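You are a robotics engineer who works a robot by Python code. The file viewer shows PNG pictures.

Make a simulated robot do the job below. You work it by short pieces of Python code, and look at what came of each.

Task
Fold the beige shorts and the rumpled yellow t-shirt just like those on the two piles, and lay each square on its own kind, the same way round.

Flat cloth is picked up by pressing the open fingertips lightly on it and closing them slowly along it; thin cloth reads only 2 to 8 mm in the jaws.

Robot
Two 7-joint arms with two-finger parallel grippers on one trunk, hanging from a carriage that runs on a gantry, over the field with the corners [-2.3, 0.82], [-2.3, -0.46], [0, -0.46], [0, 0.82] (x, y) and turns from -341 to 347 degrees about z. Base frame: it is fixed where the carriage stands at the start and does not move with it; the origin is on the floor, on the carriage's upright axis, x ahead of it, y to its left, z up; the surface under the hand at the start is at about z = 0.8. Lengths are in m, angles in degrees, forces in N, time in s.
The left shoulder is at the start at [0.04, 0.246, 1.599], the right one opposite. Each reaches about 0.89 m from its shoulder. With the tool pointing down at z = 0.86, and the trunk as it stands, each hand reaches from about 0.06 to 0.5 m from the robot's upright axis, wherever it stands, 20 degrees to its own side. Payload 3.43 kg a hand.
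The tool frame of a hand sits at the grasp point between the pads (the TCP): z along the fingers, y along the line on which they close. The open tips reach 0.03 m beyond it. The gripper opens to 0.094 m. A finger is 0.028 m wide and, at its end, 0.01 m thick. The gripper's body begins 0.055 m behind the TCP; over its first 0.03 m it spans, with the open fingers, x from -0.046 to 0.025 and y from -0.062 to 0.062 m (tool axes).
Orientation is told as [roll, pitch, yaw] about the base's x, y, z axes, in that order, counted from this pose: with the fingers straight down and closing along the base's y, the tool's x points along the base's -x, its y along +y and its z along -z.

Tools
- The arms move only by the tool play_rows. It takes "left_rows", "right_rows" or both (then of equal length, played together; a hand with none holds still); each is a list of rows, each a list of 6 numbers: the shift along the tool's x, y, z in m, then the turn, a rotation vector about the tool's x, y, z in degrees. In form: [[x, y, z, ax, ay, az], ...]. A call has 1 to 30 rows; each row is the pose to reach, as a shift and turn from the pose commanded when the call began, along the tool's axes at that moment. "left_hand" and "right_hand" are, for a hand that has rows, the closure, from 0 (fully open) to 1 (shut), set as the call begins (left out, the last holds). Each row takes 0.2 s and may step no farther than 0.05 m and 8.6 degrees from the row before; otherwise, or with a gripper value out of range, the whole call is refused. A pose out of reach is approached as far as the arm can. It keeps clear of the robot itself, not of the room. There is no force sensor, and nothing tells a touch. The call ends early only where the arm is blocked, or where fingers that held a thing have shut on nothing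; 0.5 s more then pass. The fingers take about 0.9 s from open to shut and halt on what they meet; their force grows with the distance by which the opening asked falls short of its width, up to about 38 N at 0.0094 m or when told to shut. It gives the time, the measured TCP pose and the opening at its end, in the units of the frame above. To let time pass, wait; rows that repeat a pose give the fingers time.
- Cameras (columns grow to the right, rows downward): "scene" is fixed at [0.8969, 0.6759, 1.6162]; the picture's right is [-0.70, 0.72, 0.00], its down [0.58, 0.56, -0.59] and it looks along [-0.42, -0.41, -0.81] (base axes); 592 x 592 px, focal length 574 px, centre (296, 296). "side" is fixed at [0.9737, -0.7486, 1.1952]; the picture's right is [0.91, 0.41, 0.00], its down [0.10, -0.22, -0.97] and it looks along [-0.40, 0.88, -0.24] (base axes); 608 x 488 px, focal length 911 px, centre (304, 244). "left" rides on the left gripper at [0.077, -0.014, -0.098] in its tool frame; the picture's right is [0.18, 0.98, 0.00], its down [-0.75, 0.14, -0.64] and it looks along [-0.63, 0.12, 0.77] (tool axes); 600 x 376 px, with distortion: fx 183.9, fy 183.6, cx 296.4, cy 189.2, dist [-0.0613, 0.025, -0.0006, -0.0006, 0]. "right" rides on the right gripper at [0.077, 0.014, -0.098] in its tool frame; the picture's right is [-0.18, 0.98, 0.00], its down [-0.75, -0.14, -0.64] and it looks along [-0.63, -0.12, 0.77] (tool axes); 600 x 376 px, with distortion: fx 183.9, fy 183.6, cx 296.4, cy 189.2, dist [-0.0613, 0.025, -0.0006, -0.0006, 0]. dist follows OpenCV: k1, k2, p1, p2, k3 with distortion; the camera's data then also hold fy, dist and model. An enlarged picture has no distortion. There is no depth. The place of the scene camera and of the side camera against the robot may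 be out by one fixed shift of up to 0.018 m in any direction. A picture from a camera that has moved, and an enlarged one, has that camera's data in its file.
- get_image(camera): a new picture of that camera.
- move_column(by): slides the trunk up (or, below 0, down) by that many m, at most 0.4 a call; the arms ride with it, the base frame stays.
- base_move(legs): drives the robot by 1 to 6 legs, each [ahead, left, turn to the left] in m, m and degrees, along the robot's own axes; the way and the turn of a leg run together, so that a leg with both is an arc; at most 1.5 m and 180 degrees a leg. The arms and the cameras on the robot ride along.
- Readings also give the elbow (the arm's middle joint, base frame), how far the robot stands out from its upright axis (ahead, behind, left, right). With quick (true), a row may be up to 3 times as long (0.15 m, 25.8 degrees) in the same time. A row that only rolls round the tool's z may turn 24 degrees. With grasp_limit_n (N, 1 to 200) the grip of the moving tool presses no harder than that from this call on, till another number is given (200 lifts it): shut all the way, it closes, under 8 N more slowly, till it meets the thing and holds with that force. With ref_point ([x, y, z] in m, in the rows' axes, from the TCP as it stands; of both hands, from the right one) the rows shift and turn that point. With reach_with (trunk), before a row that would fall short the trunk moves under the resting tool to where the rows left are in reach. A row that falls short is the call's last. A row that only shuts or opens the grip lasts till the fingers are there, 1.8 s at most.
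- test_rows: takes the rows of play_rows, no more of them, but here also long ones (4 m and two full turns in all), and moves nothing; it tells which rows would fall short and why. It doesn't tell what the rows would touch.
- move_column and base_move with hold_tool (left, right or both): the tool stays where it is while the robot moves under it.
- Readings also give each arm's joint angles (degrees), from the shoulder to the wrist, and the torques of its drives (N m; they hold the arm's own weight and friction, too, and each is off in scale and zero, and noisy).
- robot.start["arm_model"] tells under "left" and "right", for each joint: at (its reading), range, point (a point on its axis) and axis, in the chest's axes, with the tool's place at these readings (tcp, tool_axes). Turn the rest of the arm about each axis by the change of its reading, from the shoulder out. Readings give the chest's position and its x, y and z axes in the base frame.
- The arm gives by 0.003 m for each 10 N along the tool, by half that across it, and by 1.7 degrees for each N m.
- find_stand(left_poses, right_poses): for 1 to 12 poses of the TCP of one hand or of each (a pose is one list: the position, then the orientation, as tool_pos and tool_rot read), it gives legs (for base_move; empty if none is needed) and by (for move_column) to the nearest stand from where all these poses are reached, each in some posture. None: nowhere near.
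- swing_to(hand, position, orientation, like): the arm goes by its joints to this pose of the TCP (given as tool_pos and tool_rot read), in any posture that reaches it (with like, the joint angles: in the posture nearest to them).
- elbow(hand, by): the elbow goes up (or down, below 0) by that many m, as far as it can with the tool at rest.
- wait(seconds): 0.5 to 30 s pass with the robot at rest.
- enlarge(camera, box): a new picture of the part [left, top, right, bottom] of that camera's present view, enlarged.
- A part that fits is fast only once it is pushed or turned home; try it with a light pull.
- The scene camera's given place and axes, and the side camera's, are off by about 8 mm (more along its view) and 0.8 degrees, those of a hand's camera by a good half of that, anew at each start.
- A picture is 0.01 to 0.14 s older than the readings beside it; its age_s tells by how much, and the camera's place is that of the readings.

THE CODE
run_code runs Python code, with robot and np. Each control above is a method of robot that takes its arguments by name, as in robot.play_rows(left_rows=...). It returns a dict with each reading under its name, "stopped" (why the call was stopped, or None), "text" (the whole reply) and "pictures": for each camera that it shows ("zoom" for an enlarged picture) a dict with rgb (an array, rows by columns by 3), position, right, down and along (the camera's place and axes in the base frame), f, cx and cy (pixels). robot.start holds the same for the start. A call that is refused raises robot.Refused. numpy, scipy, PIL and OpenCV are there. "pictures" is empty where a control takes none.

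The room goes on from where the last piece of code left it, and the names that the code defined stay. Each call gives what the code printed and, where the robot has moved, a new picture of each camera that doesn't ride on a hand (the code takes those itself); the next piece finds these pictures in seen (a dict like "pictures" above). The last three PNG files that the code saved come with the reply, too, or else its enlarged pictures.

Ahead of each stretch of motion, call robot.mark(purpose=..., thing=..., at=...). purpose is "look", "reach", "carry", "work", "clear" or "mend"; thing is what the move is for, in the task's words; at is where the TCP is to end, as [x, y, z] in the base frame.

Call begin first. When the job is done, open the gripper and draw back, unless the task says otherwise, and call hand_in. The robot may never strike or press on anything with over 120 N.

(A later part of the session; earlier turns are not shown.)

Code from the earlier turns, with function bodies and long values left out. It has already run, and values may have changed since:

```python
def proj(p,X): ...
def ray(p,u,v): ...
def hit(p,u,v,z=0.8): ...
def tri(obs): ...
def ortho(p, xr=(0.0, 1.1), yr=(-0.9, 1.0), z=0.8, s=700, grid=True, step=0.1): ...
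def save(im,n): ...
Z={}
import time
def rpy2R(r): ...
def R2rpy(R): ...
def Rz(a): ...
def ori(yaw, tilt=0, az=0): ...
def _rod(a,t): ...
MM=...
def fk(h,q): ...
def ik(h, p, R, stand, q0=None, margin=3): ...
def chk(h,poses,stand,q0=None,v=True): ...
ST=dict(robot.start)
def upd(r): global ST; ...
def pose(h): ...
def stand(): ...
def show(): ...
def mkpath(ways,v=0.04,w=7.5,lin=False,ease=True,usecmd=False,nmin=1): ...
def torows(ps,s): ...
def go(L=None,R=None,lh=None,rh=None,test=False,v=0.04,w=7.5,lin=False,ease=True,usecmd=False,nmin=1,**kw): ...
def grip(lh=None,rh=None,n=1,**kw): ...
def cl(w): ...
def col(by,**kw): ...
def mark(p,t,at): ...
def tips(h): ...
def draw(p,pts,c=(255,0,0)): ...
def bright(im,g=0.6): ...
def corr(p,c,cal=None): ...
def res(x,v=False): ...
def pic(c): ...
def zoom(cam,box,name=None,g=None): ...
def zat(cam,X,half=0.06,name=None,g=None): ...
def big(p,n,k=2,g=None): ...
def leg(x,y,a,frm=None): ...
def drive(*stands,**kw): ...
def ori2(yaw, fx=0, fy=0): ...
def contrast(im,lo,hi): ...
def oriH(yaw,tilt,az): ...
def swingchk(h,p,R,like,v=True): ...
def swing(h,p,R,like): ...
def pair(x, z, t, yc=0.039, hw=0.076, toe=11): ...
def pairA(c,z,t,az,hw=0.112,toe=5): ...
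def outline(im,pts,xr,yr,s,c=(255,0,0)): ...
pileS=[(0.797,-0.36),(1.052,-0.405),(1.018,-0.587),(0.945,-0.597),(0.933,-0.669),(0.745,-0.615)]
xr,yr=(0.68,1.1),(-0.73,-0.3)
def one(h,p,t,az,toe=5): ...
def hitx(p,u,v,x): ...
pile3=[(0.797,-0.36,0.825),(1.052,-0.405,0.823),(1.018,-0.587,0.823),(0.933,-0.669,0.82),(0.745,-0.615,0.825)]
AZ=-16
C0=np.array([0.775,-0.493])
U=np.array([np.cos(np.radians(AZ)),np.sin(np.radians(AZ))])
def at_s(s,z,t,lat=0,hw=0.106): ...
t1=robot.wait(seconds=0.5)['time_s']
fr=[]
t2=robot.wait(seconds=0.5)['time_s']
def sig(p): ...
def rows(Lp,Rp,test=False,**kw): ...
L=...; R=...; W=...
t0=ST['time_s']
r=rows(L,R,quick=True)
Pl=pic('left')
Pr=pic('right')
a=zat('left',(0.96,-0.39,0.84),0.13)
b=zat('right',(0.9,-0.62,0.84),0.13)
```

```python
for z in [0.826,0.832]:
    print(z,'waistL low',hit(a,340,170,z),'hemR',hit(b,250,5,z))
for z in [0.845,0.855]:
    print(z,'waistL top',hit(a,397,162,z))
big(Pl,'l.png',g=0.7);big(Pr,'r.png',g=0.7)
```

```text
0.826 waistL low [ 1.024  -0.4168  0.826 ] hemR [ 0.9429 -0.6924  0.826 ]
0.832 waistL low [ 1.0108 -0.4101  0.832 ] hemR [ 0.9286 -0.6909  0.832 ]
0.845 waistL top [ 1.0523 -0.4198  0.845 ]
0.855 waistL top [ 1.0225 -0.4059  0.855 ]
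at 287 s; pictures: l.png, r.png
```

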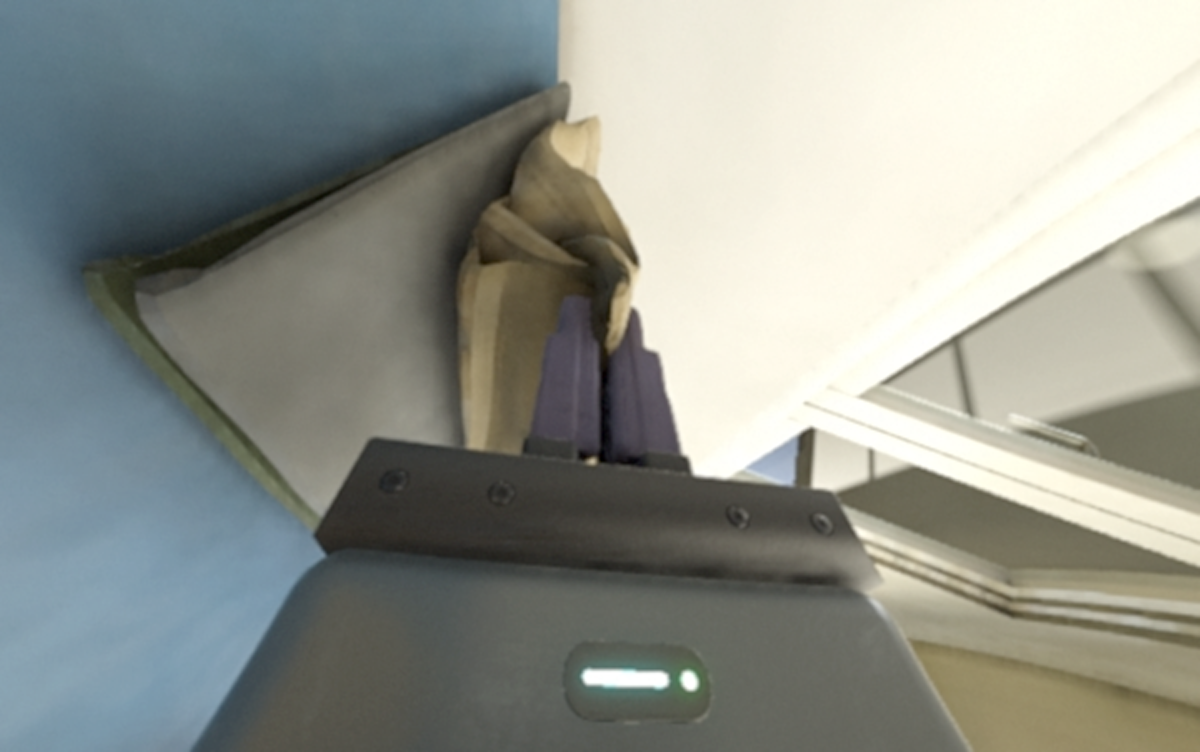

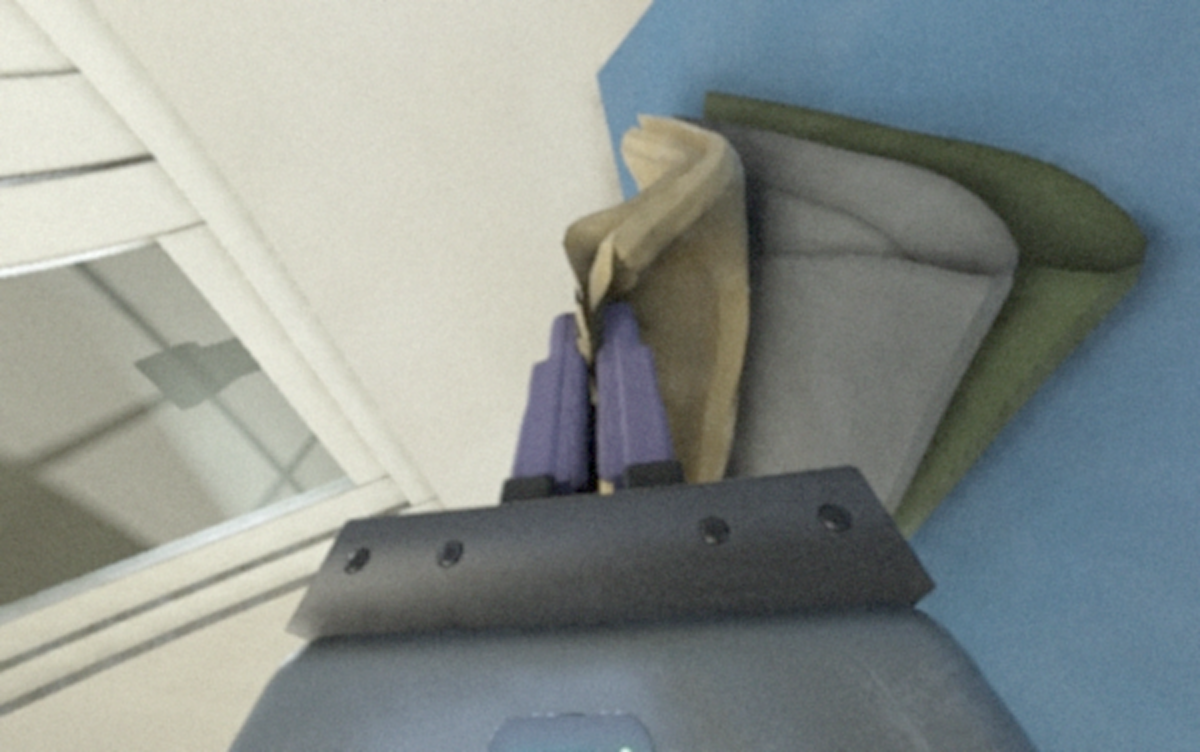

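```python
AZ=-14.5;U=np.array([np.cos(np.radians(AZ)),np.sin(np.radians(AZ))])
W=[at_s(0.012,0.89,65,lat=0.004),at_s(-0.012,0.86,57,lat=0.008)]
L=[w[0] for w in W];R=[w[1] for w in W]
go(L,R,v=0.015);show()
Pl=pic('left');Pr=pic('right')
a=zat('left',(0.92,-0.39,0.84),0.13);b=zat('right',(0.88,-0.62,0.84),0.13)
save(bright(draw(a,pile3),0.7),'z1.png');save(bright(draw(b,pile3),0.7),'z2.png');save(bright(np.vstack([Pl['rgb'],Pr['rgb']]),0.7),'l.png')
```

```text
left [ 0.7943 -0.3797  0.862 ] [  57.2   -2.5 -108.6] w 0.0081 q [ 44  17 -26  68 -24 -42 -46] elb [0.33, -0.16, 0.917]
right [ 0.7404 -0.5857  0.8627] [-56.9  -2.6  79.8] w 0.0078 q [ 52   6 -52  66   0 -58 -34] elb [0.272, -0.747, 0.938]
stand (-0.0036, -0.4448, -8.7, 1.1324) t 288.8
at 289 s; pictures: scene, side, z1.png, z2.png, l.png
```

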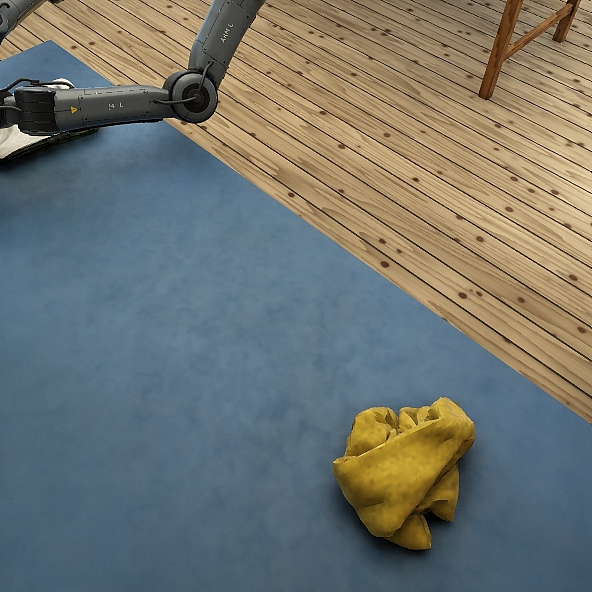

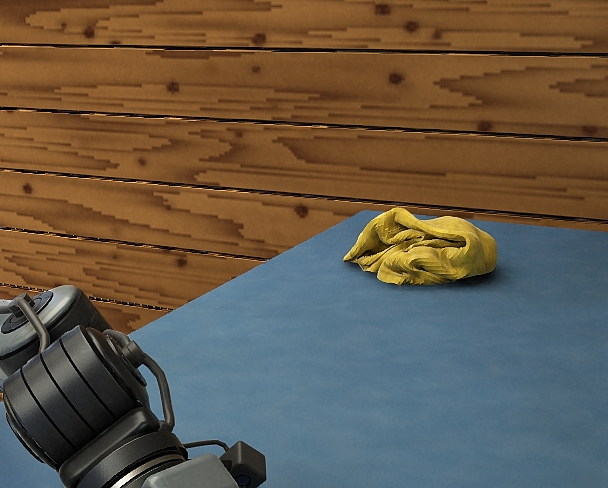

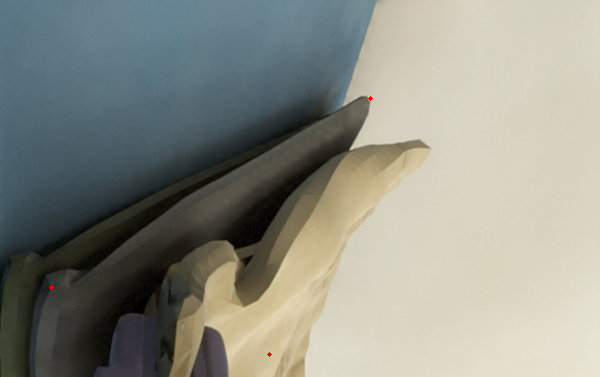

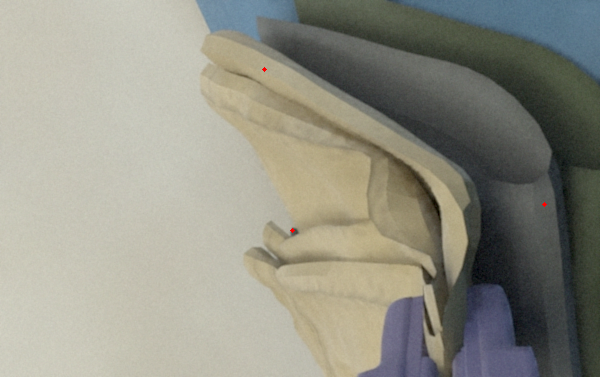

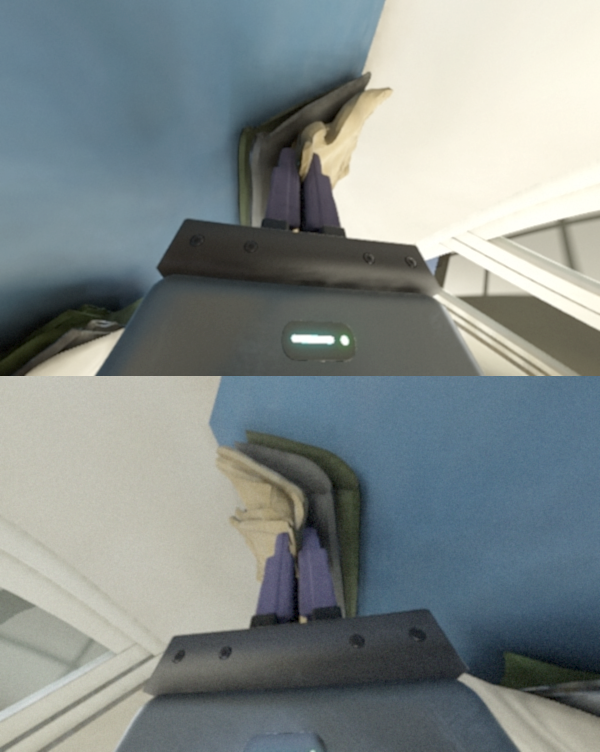

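```python
mark('clear','beige shorts',(0.72,-0.36,1.13))
W=[at_s(-0.017,0.862,57,lat=0.008)]
go([w[0] for w in W],[w[1] for w in W],lh=cl(0.056),rh=cl(0.056),nmin=4)
W=[at_s(-0.05,0.868,54,lat=0.008),at_s(-0.085,0.93,52,lat=0.008)]
L=[w[0] for w in W];R=[w[1] for w in W]
go(L,R,v=0.018);col(0.2);show()
zl=zat('left',(0.9,-0.5,0.84),0.36,'z1.png',0.8);zr=zat('right',(0.9,-0.52,0.84),0.36,'z2.png',0.8)
save(np.hstack([outline(ortho(p,xr=xr,yr=yr,z=0.85,s=1600,step=0.05),pileS,xr,yr,1600) for p in (zl,zr)]),'o1.png')
```

```text
left [ 0.721  -0.3608  1.1271] [  51.8   -2.9 -108.5] w 0.0559 q [ 40  15 -11  88 -51 -62 -32] elb [0.314, -0.158, 1.1]
right [ 0.668 -0.567  1.128] [-52.   -3.4  79.2] w 0.0555 q [ 46   7 -43  87  -8 -78 -34] elb [0.253, -0.753, 1.115]
stand (-0.0037, -0.4448, -8.7, 1.3322) t 296.3
at 296 s; pictures: scene, side, z1.png, z2.png, o1.png
```

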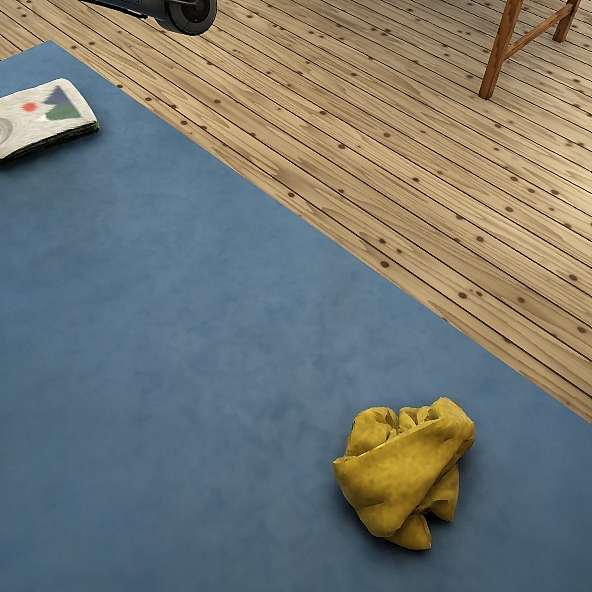

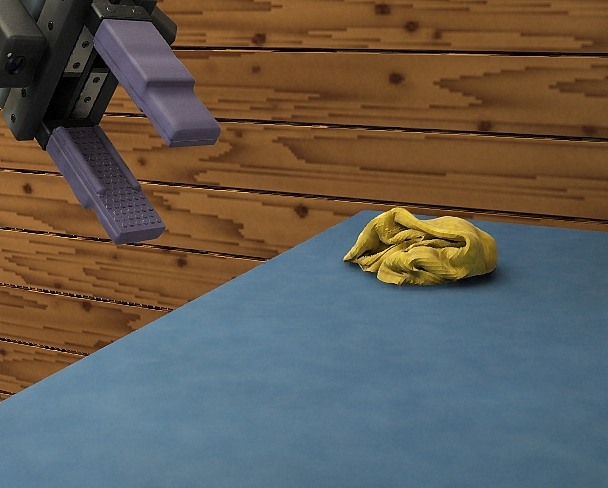

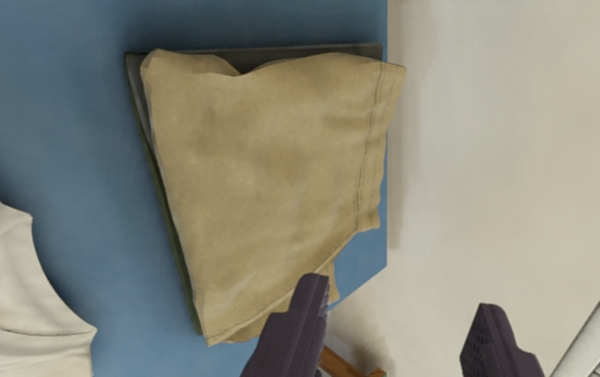

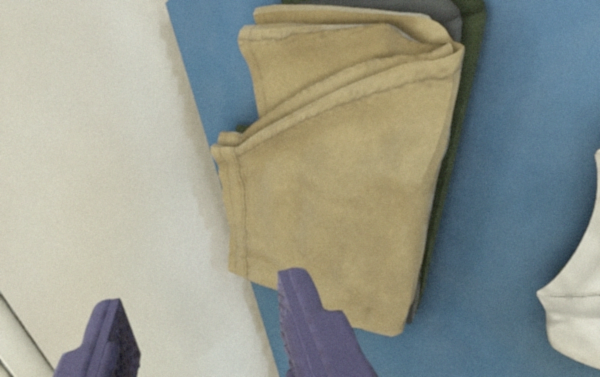

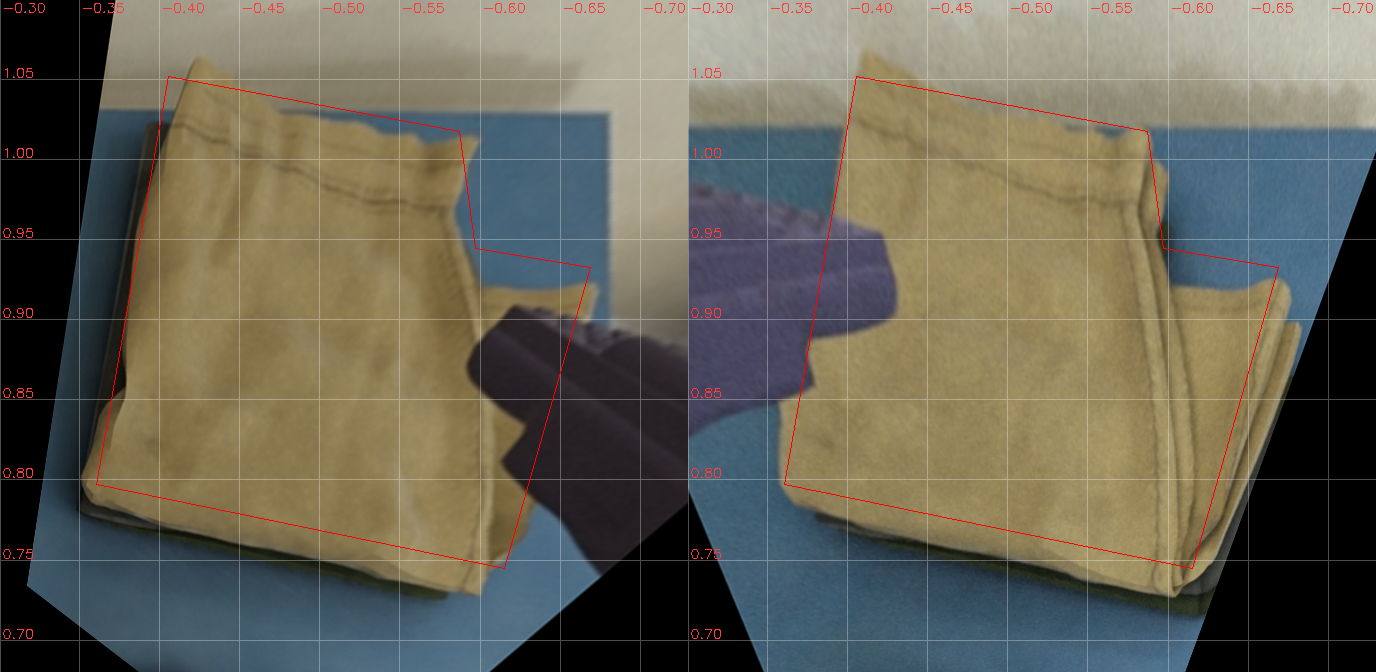

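```python
xrT,yrT=(0.36,0.72),(-0.64,-0.26)
save(ortho(Z['pileT'],xr=xrT,yr=yrT,z=0.833,s=2000,step=0.05),'o1.png')
a=zoom('scene',[0,115,52,167]);b=zoom('scene',[50,100,102,152])
save(bright(np.hstack([a['rgb'],b['rgb']]),0.45),'z1.png')
c=zat('left',(0.55,-0.42,0.83),0.25,'z2.png',0.7)
```

```text
at 296 s; pictures: o1.png, z1.png, z2.png
```

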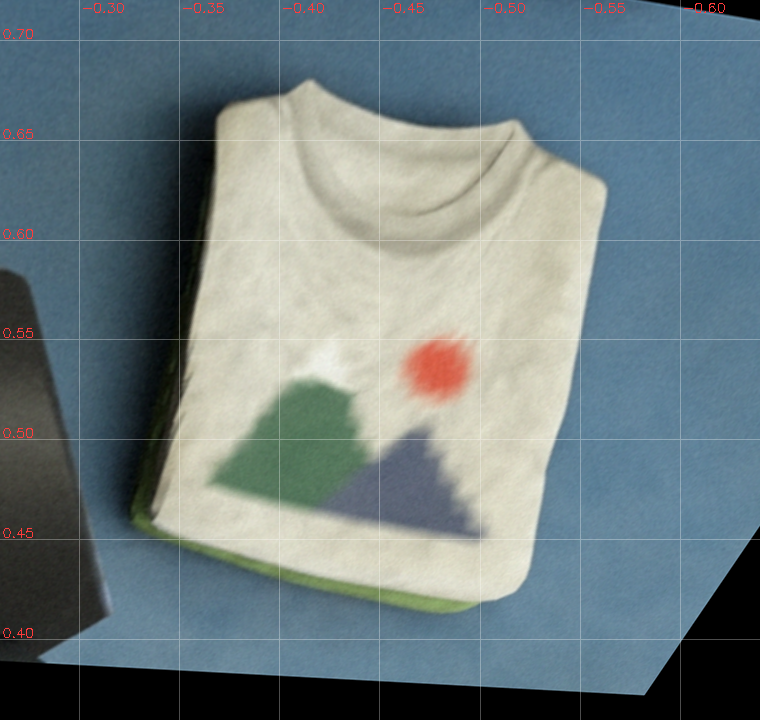

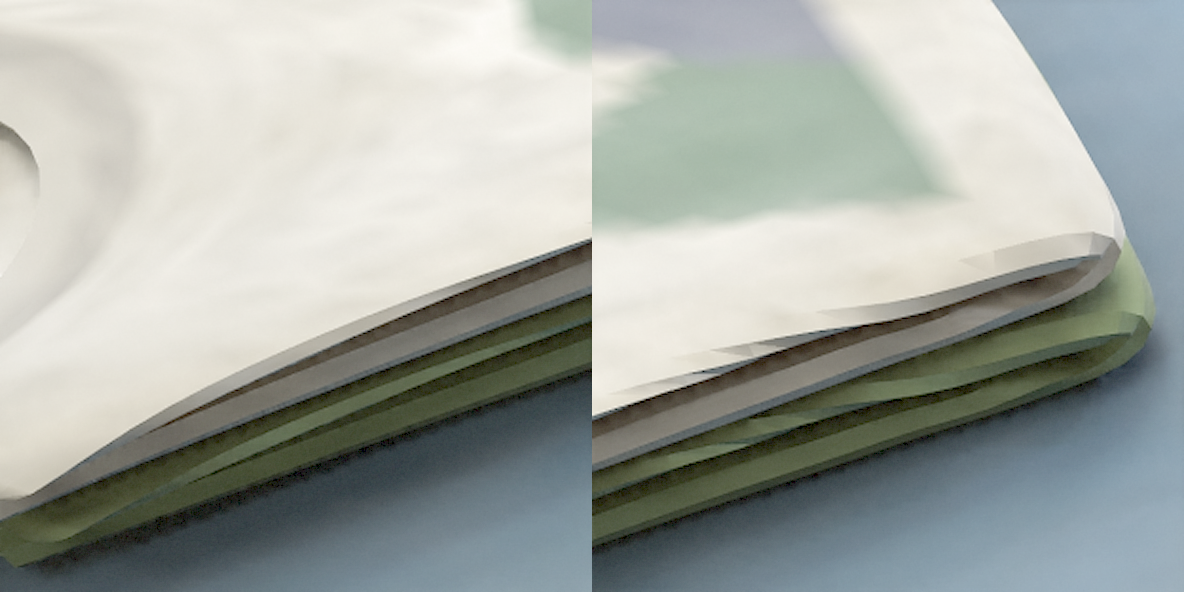

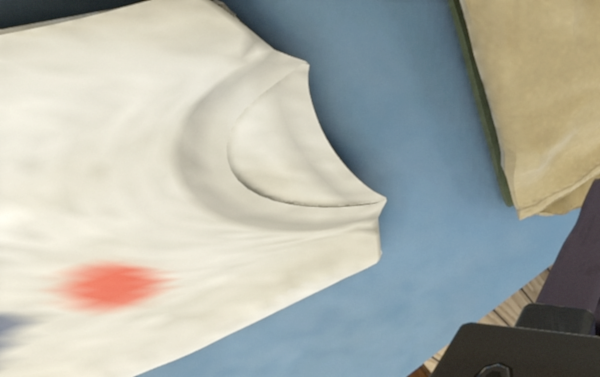

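```python
show()
p=zoom('scene',[310,380,500,570],'a.png',1.0)
q=zoom('side',[320,150,520,310],'b.png',1.0)
s=pic('scene'); big(s,'c.png',2,1.0)
```

```text
left [ 0.721  -0.3608  1.1271] [  51.8   -2.9 -108.5] w 0.0559 q [ 40  15 -11  88 -51 -62 -32] elb [0.314, -0.158, 1.1]
right [ 0.668 -0.567  1.128] [-52.   -3.4  79.2] w 0.0555 q [ 46   7 -43  87  -8 -78 -34] elb [0.253, -0.753, 1.115]
stand (-0.0037, -0.4448, -8.7, 1.3322) t 296.3
at 296 s; pictures: a.png, b.png, c.png
```

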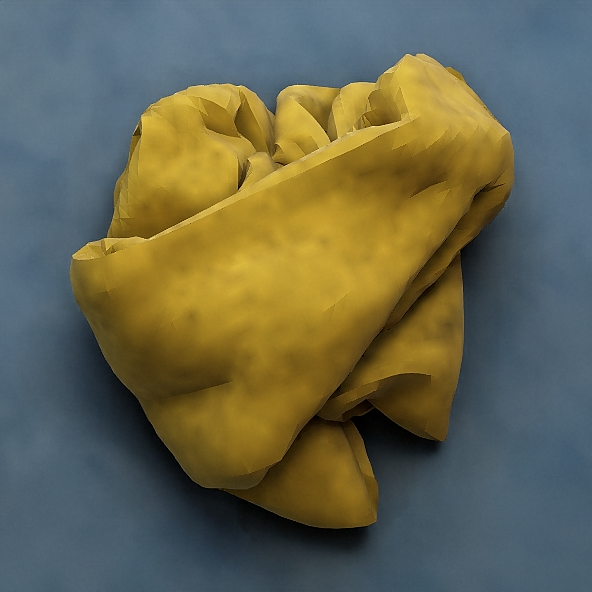

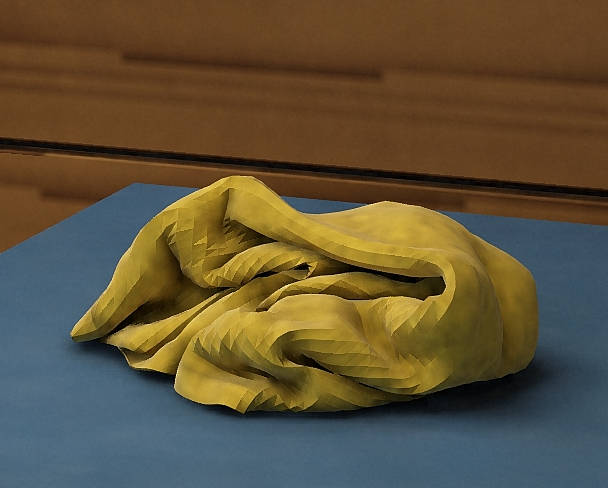

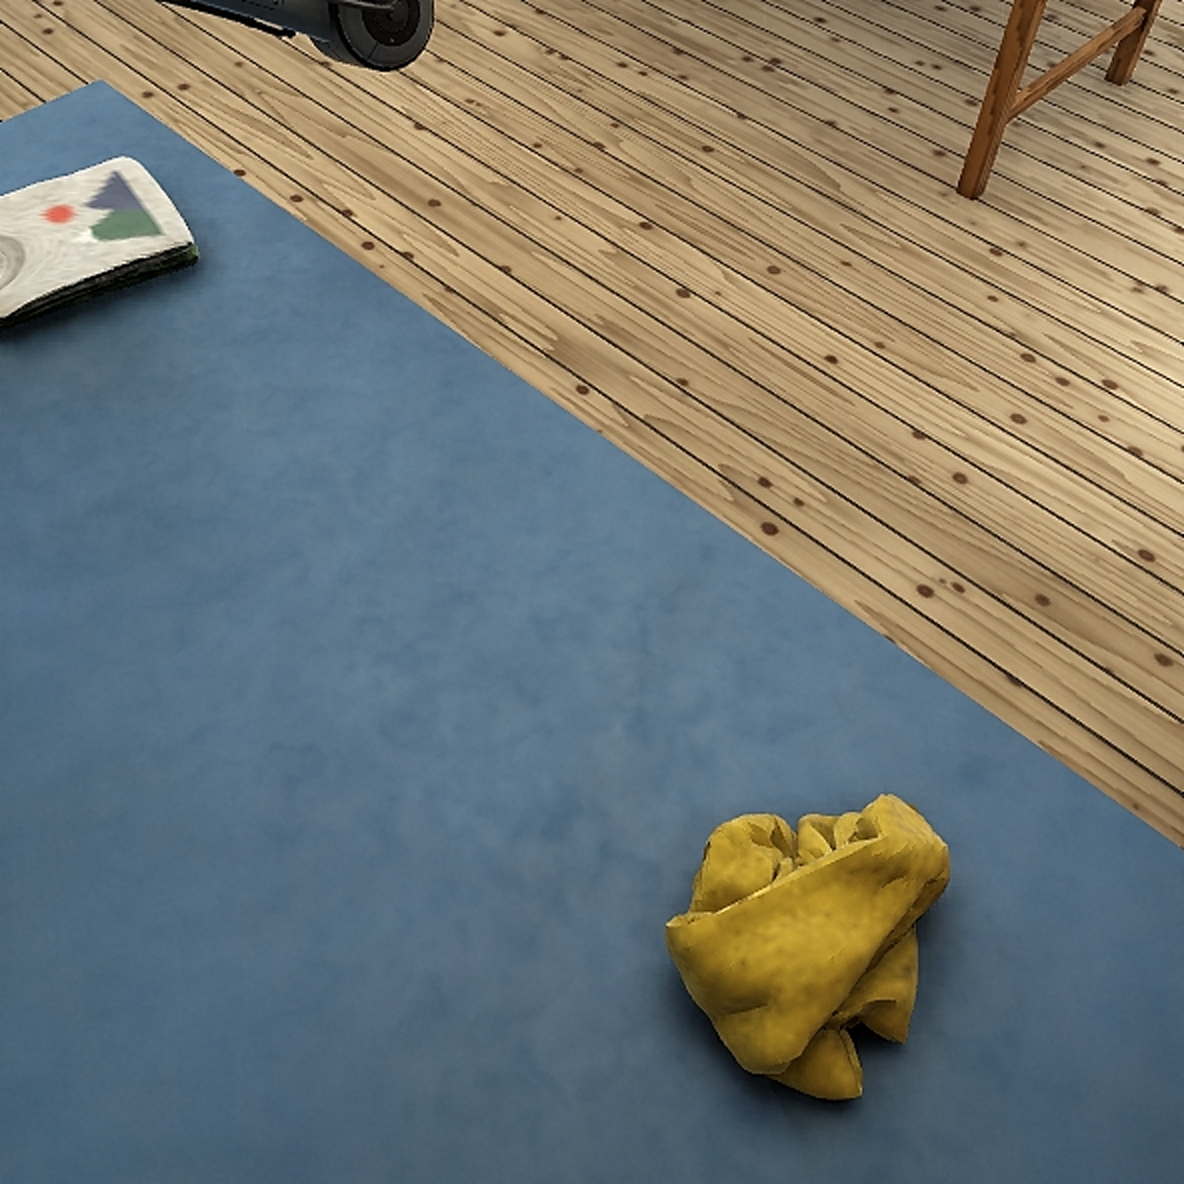

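```python
l=pic('left'); r=pic('right')
big(l,'a.png',2,0.8); big(r,'b.png',2,0.8)
s=pic('side'); big(s,'c.png',2,1.0)
```

```text
at 296 s; pictures: a.png, b.png, c.png
```

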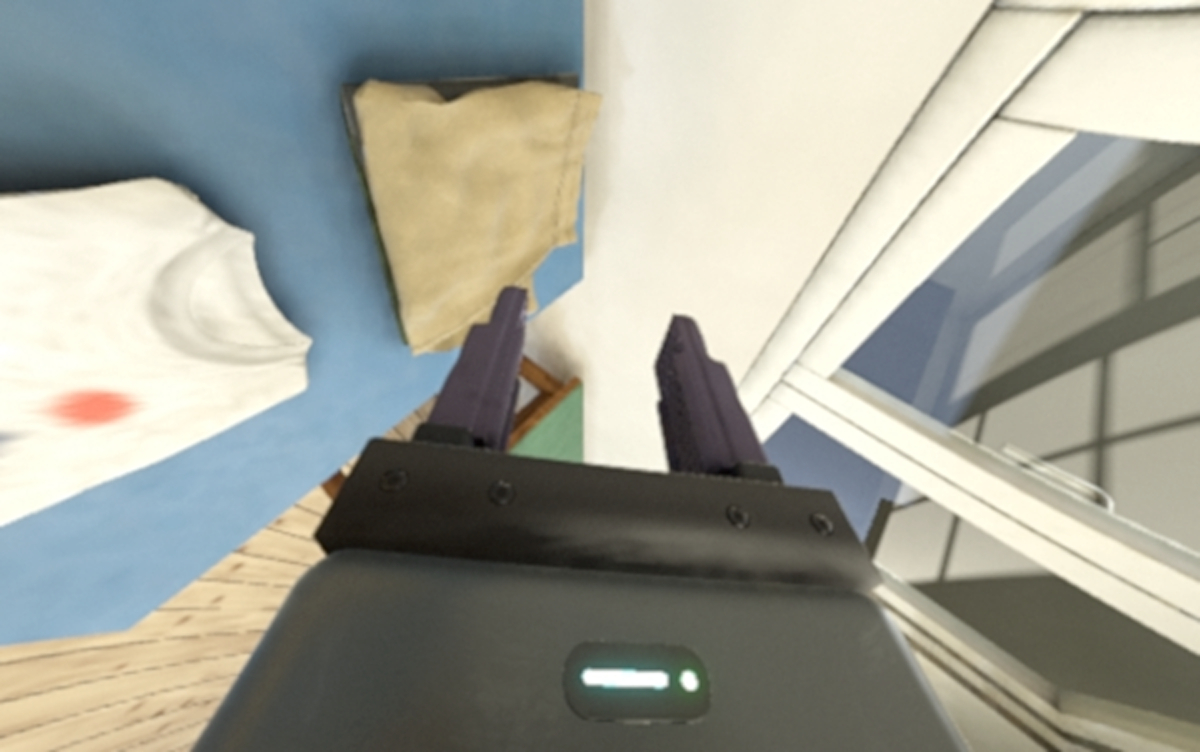

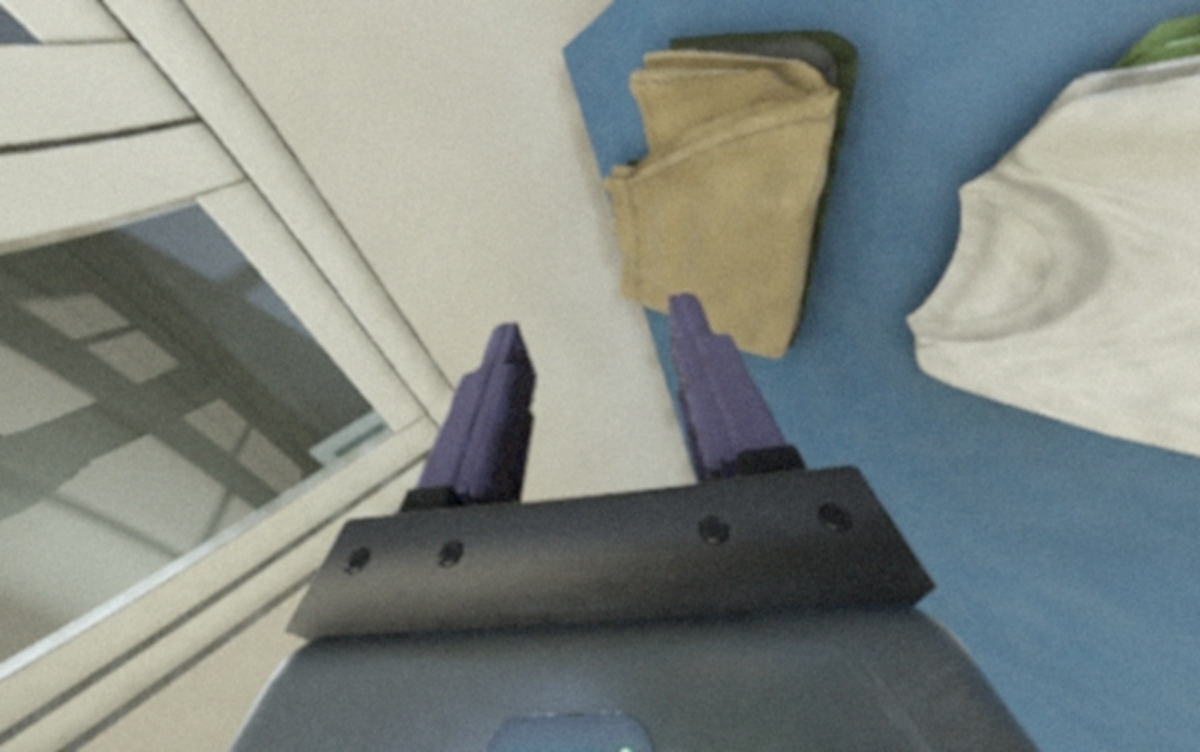

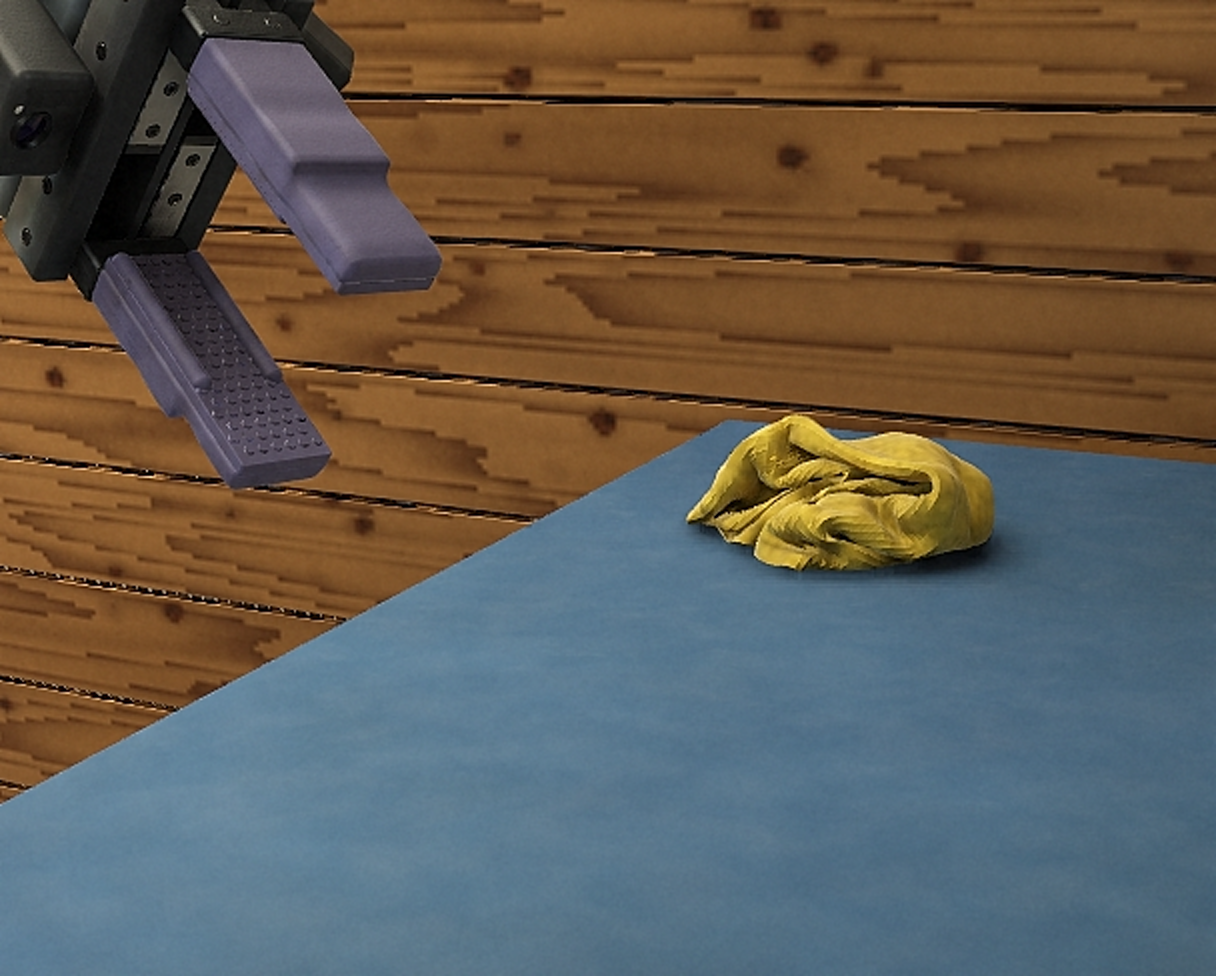

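```python
from PIL import Image
def mosaic(cam,boxes,nc,name,g=0.8):
    ims=[];ps=[]
    for b in boxes:
        p=zoom(cam,b);ps.append(p)
        ims.append((255*(p['rgb']/255.)**g).astype(np.uint8))
    rws=[np.hstack(ims[i:i+nc]) for i in range(0,len(ims),nc)]
    Image.fromarray(np.vstack(rws)).save(name);return ps
ps1=mosaic('scene',[[325,390,410,475],[410,390,495,475],[325,475,410,560],[410,475,495,560]],2,'a.png',0.7)
ps2=mosaic('side',[[335,195,420,295],[420,195,505,295]],2,'b.png',0.7)
print([p['rgb'].shape for p in ps1+ps2])
```

```text
[(592, 592, 3), (592, 592, 3), (592, 592, 3), (592, 592, 3), (488, 608, 3), (488, 608, 3)]
at 296 s; pictures: a.png, b.png
```

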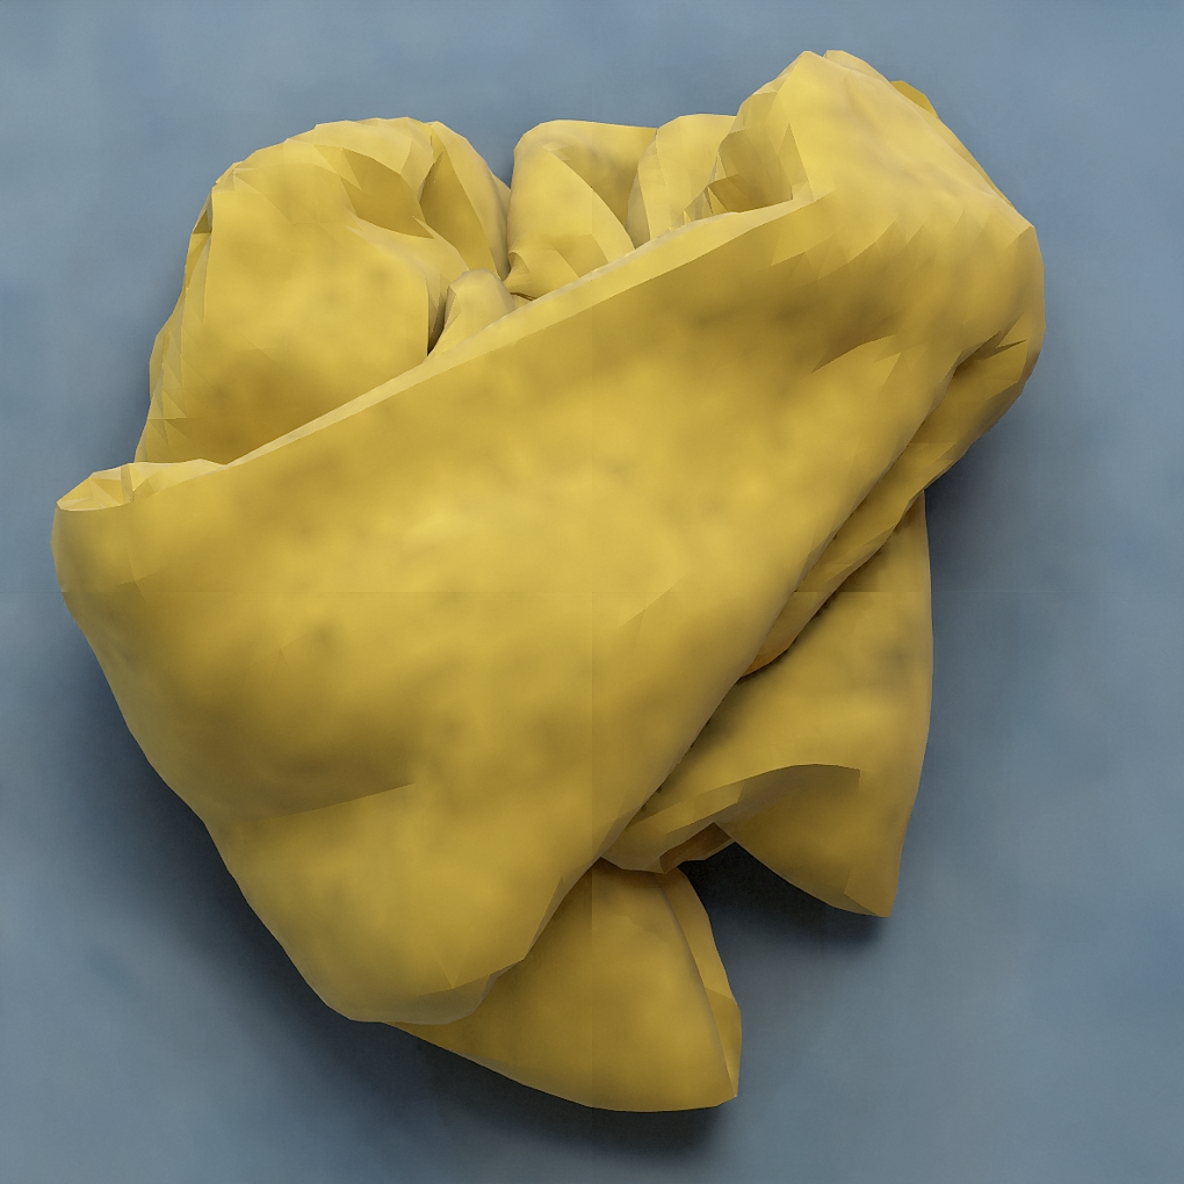

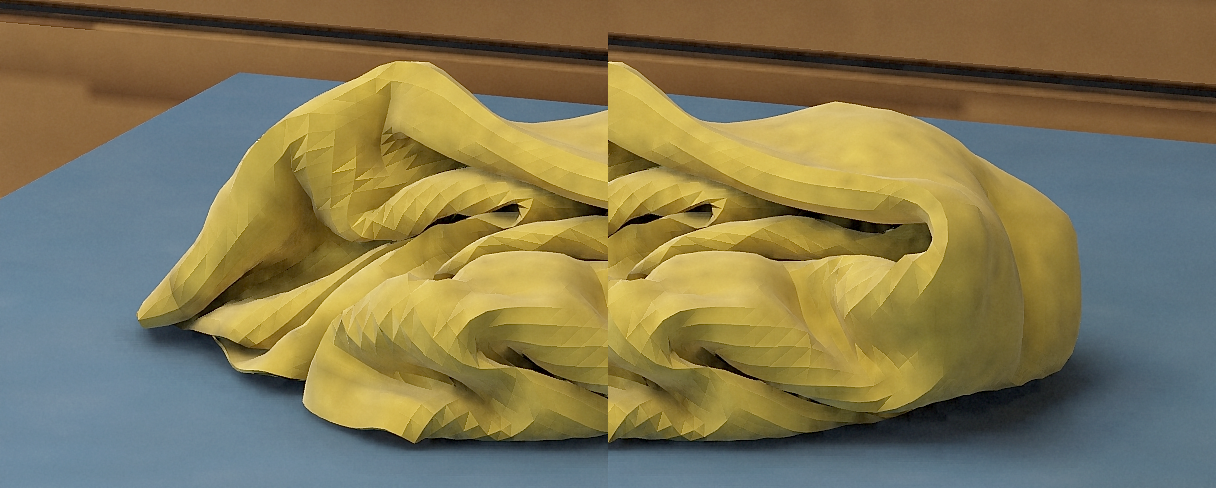

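```python
print(robot.start['text'][:2500])
for h in ('left','right'): print(h, MM[h]['rg'].T, MM[h]['at'])
# apex and corners
A=tri([(ps1[1],815-592,55),(ps2[0],400,62)]);print('apex',A)
B=tri([(ps1[1],900-592,85),(ps2[0],140,322)]);print('tip',B)
C=tri([(ps1[0],60,505),(ps2[1],935-608,205)]);print('ridge end',C)
print(hit(ps2[0],140,325,0.803),hit(ps2[0],415,443,0.803),hit(ps2[0],305,410,0.803))
print(hit(ps1[3],890-592,915-592,0.803),hit(ps1[3],740-592,1100-592,0.803))
```

```text
time_s: 0.0
left_tool_pos: [0.2694, 0.2852, 1.1172]
left_tool_rot: [0.2, -0.1, 0.0]
left_width: 0.094
left_joint angles: [-27.4, -2.9, 7.0, 126.2, 3.4, -98.5, -10.9]
left_joint torques: [1.56, 0.33, 0.34, 6.55, -0.08, 0.0, -0.04]
left_elbow: [-0.089, 0.233, 1.284]
right_tool_pos: [0.4921, -0.0582, 1.1052]
right_tool_rot: [0.0, 0.0, 0.0]
right_width: 0.094
right_joint angles: [15.5, -6.5, -20.7, 80.0, -3.7, -96.9, 25.4]
right_joint torques: [16.32, -5.53, 0.31, 6.56, 0.19, 0.12, -0.16]
right_elbow: [0.158, -0.197, 1.284]
trunk travel left (down, up): [-0.752, 0.029]
robot x, y, heading: [0.0008, 0.0003, 0.2]
stands out: [0.54, 0.15, 0.35, 0.31]
chest position: [-0.0005, 0.0, 1.5988]
chest axes: [[1.0, 0.0, 0.0], [0.0, 1.0, 0.0], [0.0, 0.0, 1.0]]
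left [[ -66.  -23. -147.    2.  -84. -115. -172.]
 [ 170.  147.  147.  144.   84.  115.  172.]] [-27.42  -2.94   7.03 126.18   3.38 -98.51 -10.94]
right [[ -66.  -23. -147.    2.  -84. -115. -172.]
 [ 170.  147.  147.  144.   84.  115.  172.]] [ 15.54  -6.54 -20.73  79.98  -3.74 -96.86  25.37]
apex (array([0.5272, 0.5934, 0.9063]), [array([-33.4,  63.3]), array([-36.7, -22.2])])
tip (array([0.4501, 0.594 , 0.8048]), [array([-2.1,  4.2]), array([-2.6, -1.6])])
ridge end (array([0.6681, 0.5388, 0.8764]), [array([  8., -13.]), array([8.9, 3.5])])
[0.4506 0.5952 0.803 ] [0.5776 0.5007 0.803 ] [0.535  0.5213 0.803 ]
[0.5955 0.695  0.803 ] [0.6435 0.6944 0.803 ]
at 296 s; pictures: none, as the robot has not moved
```

```python
mark('reach','yellow t-shirt',[0.45,0.6,1.0])
drive((-0.03,0.40,0))
show()
L=[((0.47,0.60,1.02),ori(0,0,0))]
R=[((0.45,0.12,1.12),ori(90,25,60))]
r=go(L,R,test=True)
l=pic('left'); rr=pic('right')
big(l,'a.png',2,0.8); big(rr,'b.png',2,0.8)
```

```text
stand (-0.0345, 0.3963, 0.5, 1.3322)
left [0.668  0.5931 1.1283] [ 51.9  -2.9 -99.5] w 0.0559 q [ 40  15 -11  88 -51 -62 -31] elb [0.234, 0.729, 1.099]
right [0.6485 0.382  1.1296] [-52.1  -3.4  88.4] w 0.0555 q [ 46   7 -43  87  -8 -78 -34] elb [0.268, 0.132, 1.116]
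stand (-0.0345, 0.3963, 0.5, 1.3322) t 301.1
16 rows; every row is in reach
at 301 s; pictures: scene, side, a.png, b.png
```

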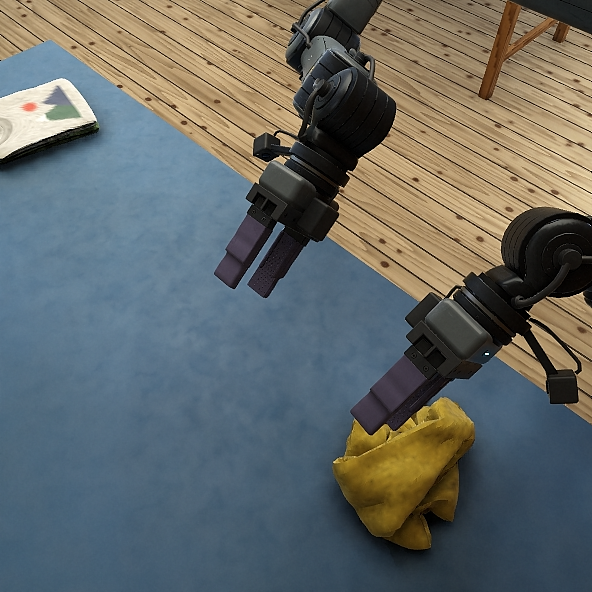

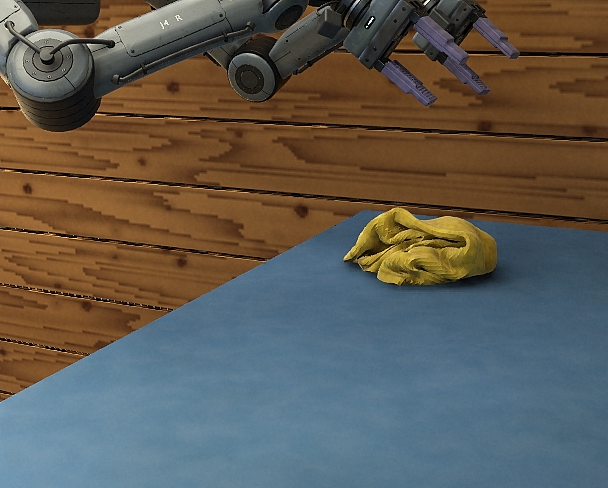

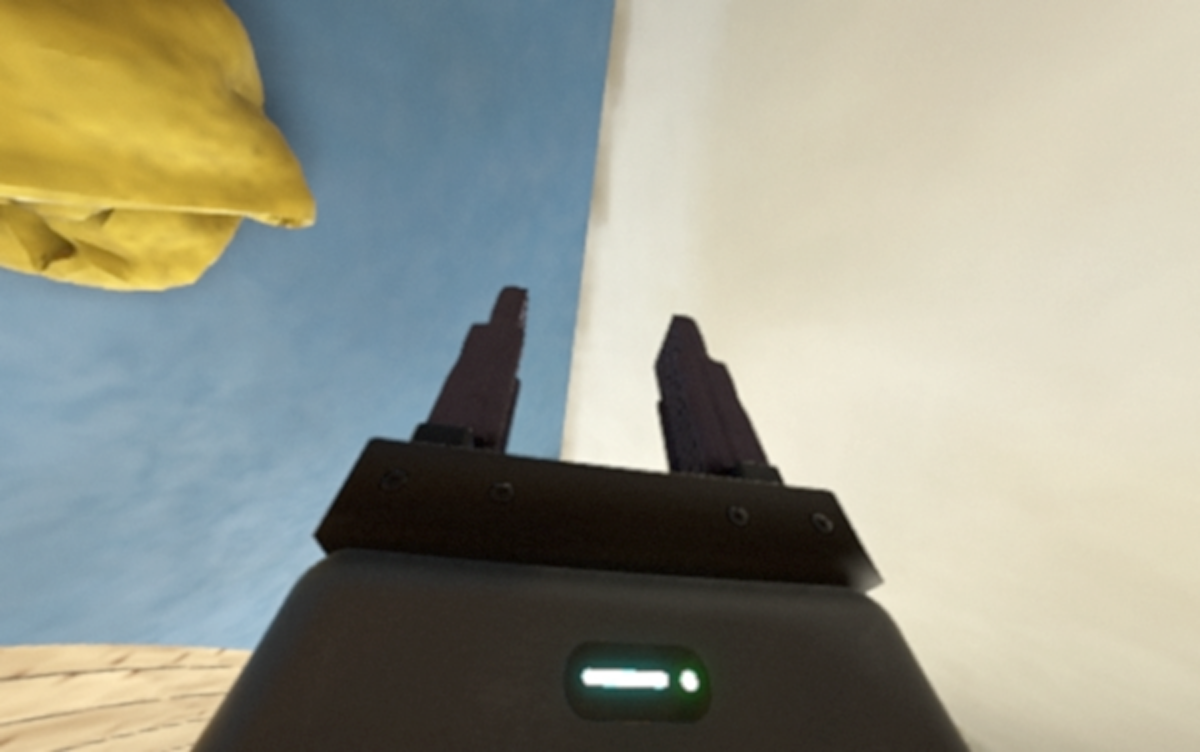

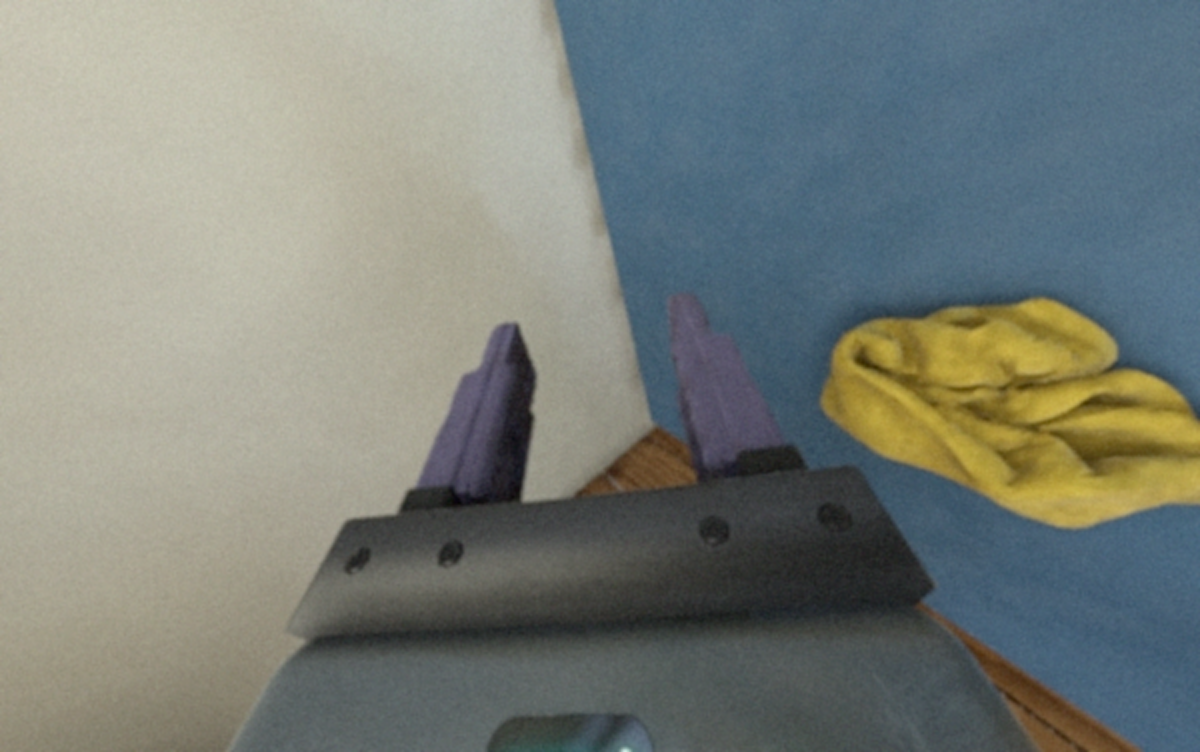

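```python
L=[((0.455,0.60,0.96),ori(0,8,0))]
R=[((0.56,0.17,1.0),ori(90,45,20))]
r=go(L,R,test=True)
print(chk('left',L,stand(),ST['left_joint angles']),chk('right',R,stand(),ST['right_joint angles']))
if 'every row' in r['text']:
    mark('reach','yellow t-shirt',[0.455,0.6,0.96])
    go(L,R,lh=cl(0.06));show()
    l=pic('left'); big(l,'a.png',2,0.8)
    z=zat('left',np.array([0.48,0.59,0.84]),0.1,'b.png',0.8)
```

```text
15 rows; every row is in reach
left [0.455 0.6   0.96 ] q [  11   -5    0  107  -15 -111   14] err 0.000 0.0 elbow [0.1  0.61 1.01]
right [0.56 0.17 1.  ] q [ 18  27  -9 102 -58 -50 -11] err 0.000 0.0 elbow [0.13 0.   1.05]
4.770749078115653e-07 1.2799129176257354e-06
left [0.4547 0.5997 0.9603] [ 0.  -7.9 -0.1] w 0.0599 q [  88   38 -107  101  -69  -12  151] elb [0.283, 0.834, 1.314]
right [0.5596 0.1693 0.9995] [-43.3 -14.1  95.7] w 0.0555 q [ 16  -4  20 101 -60 -69 -47] elb [0.128, 0.169, 1.016]
stand (-0.0345, 0.3965, 0.5, 1.3331) t 307.8
at 308 s; pictures: scene, side, a.png, b.png
```

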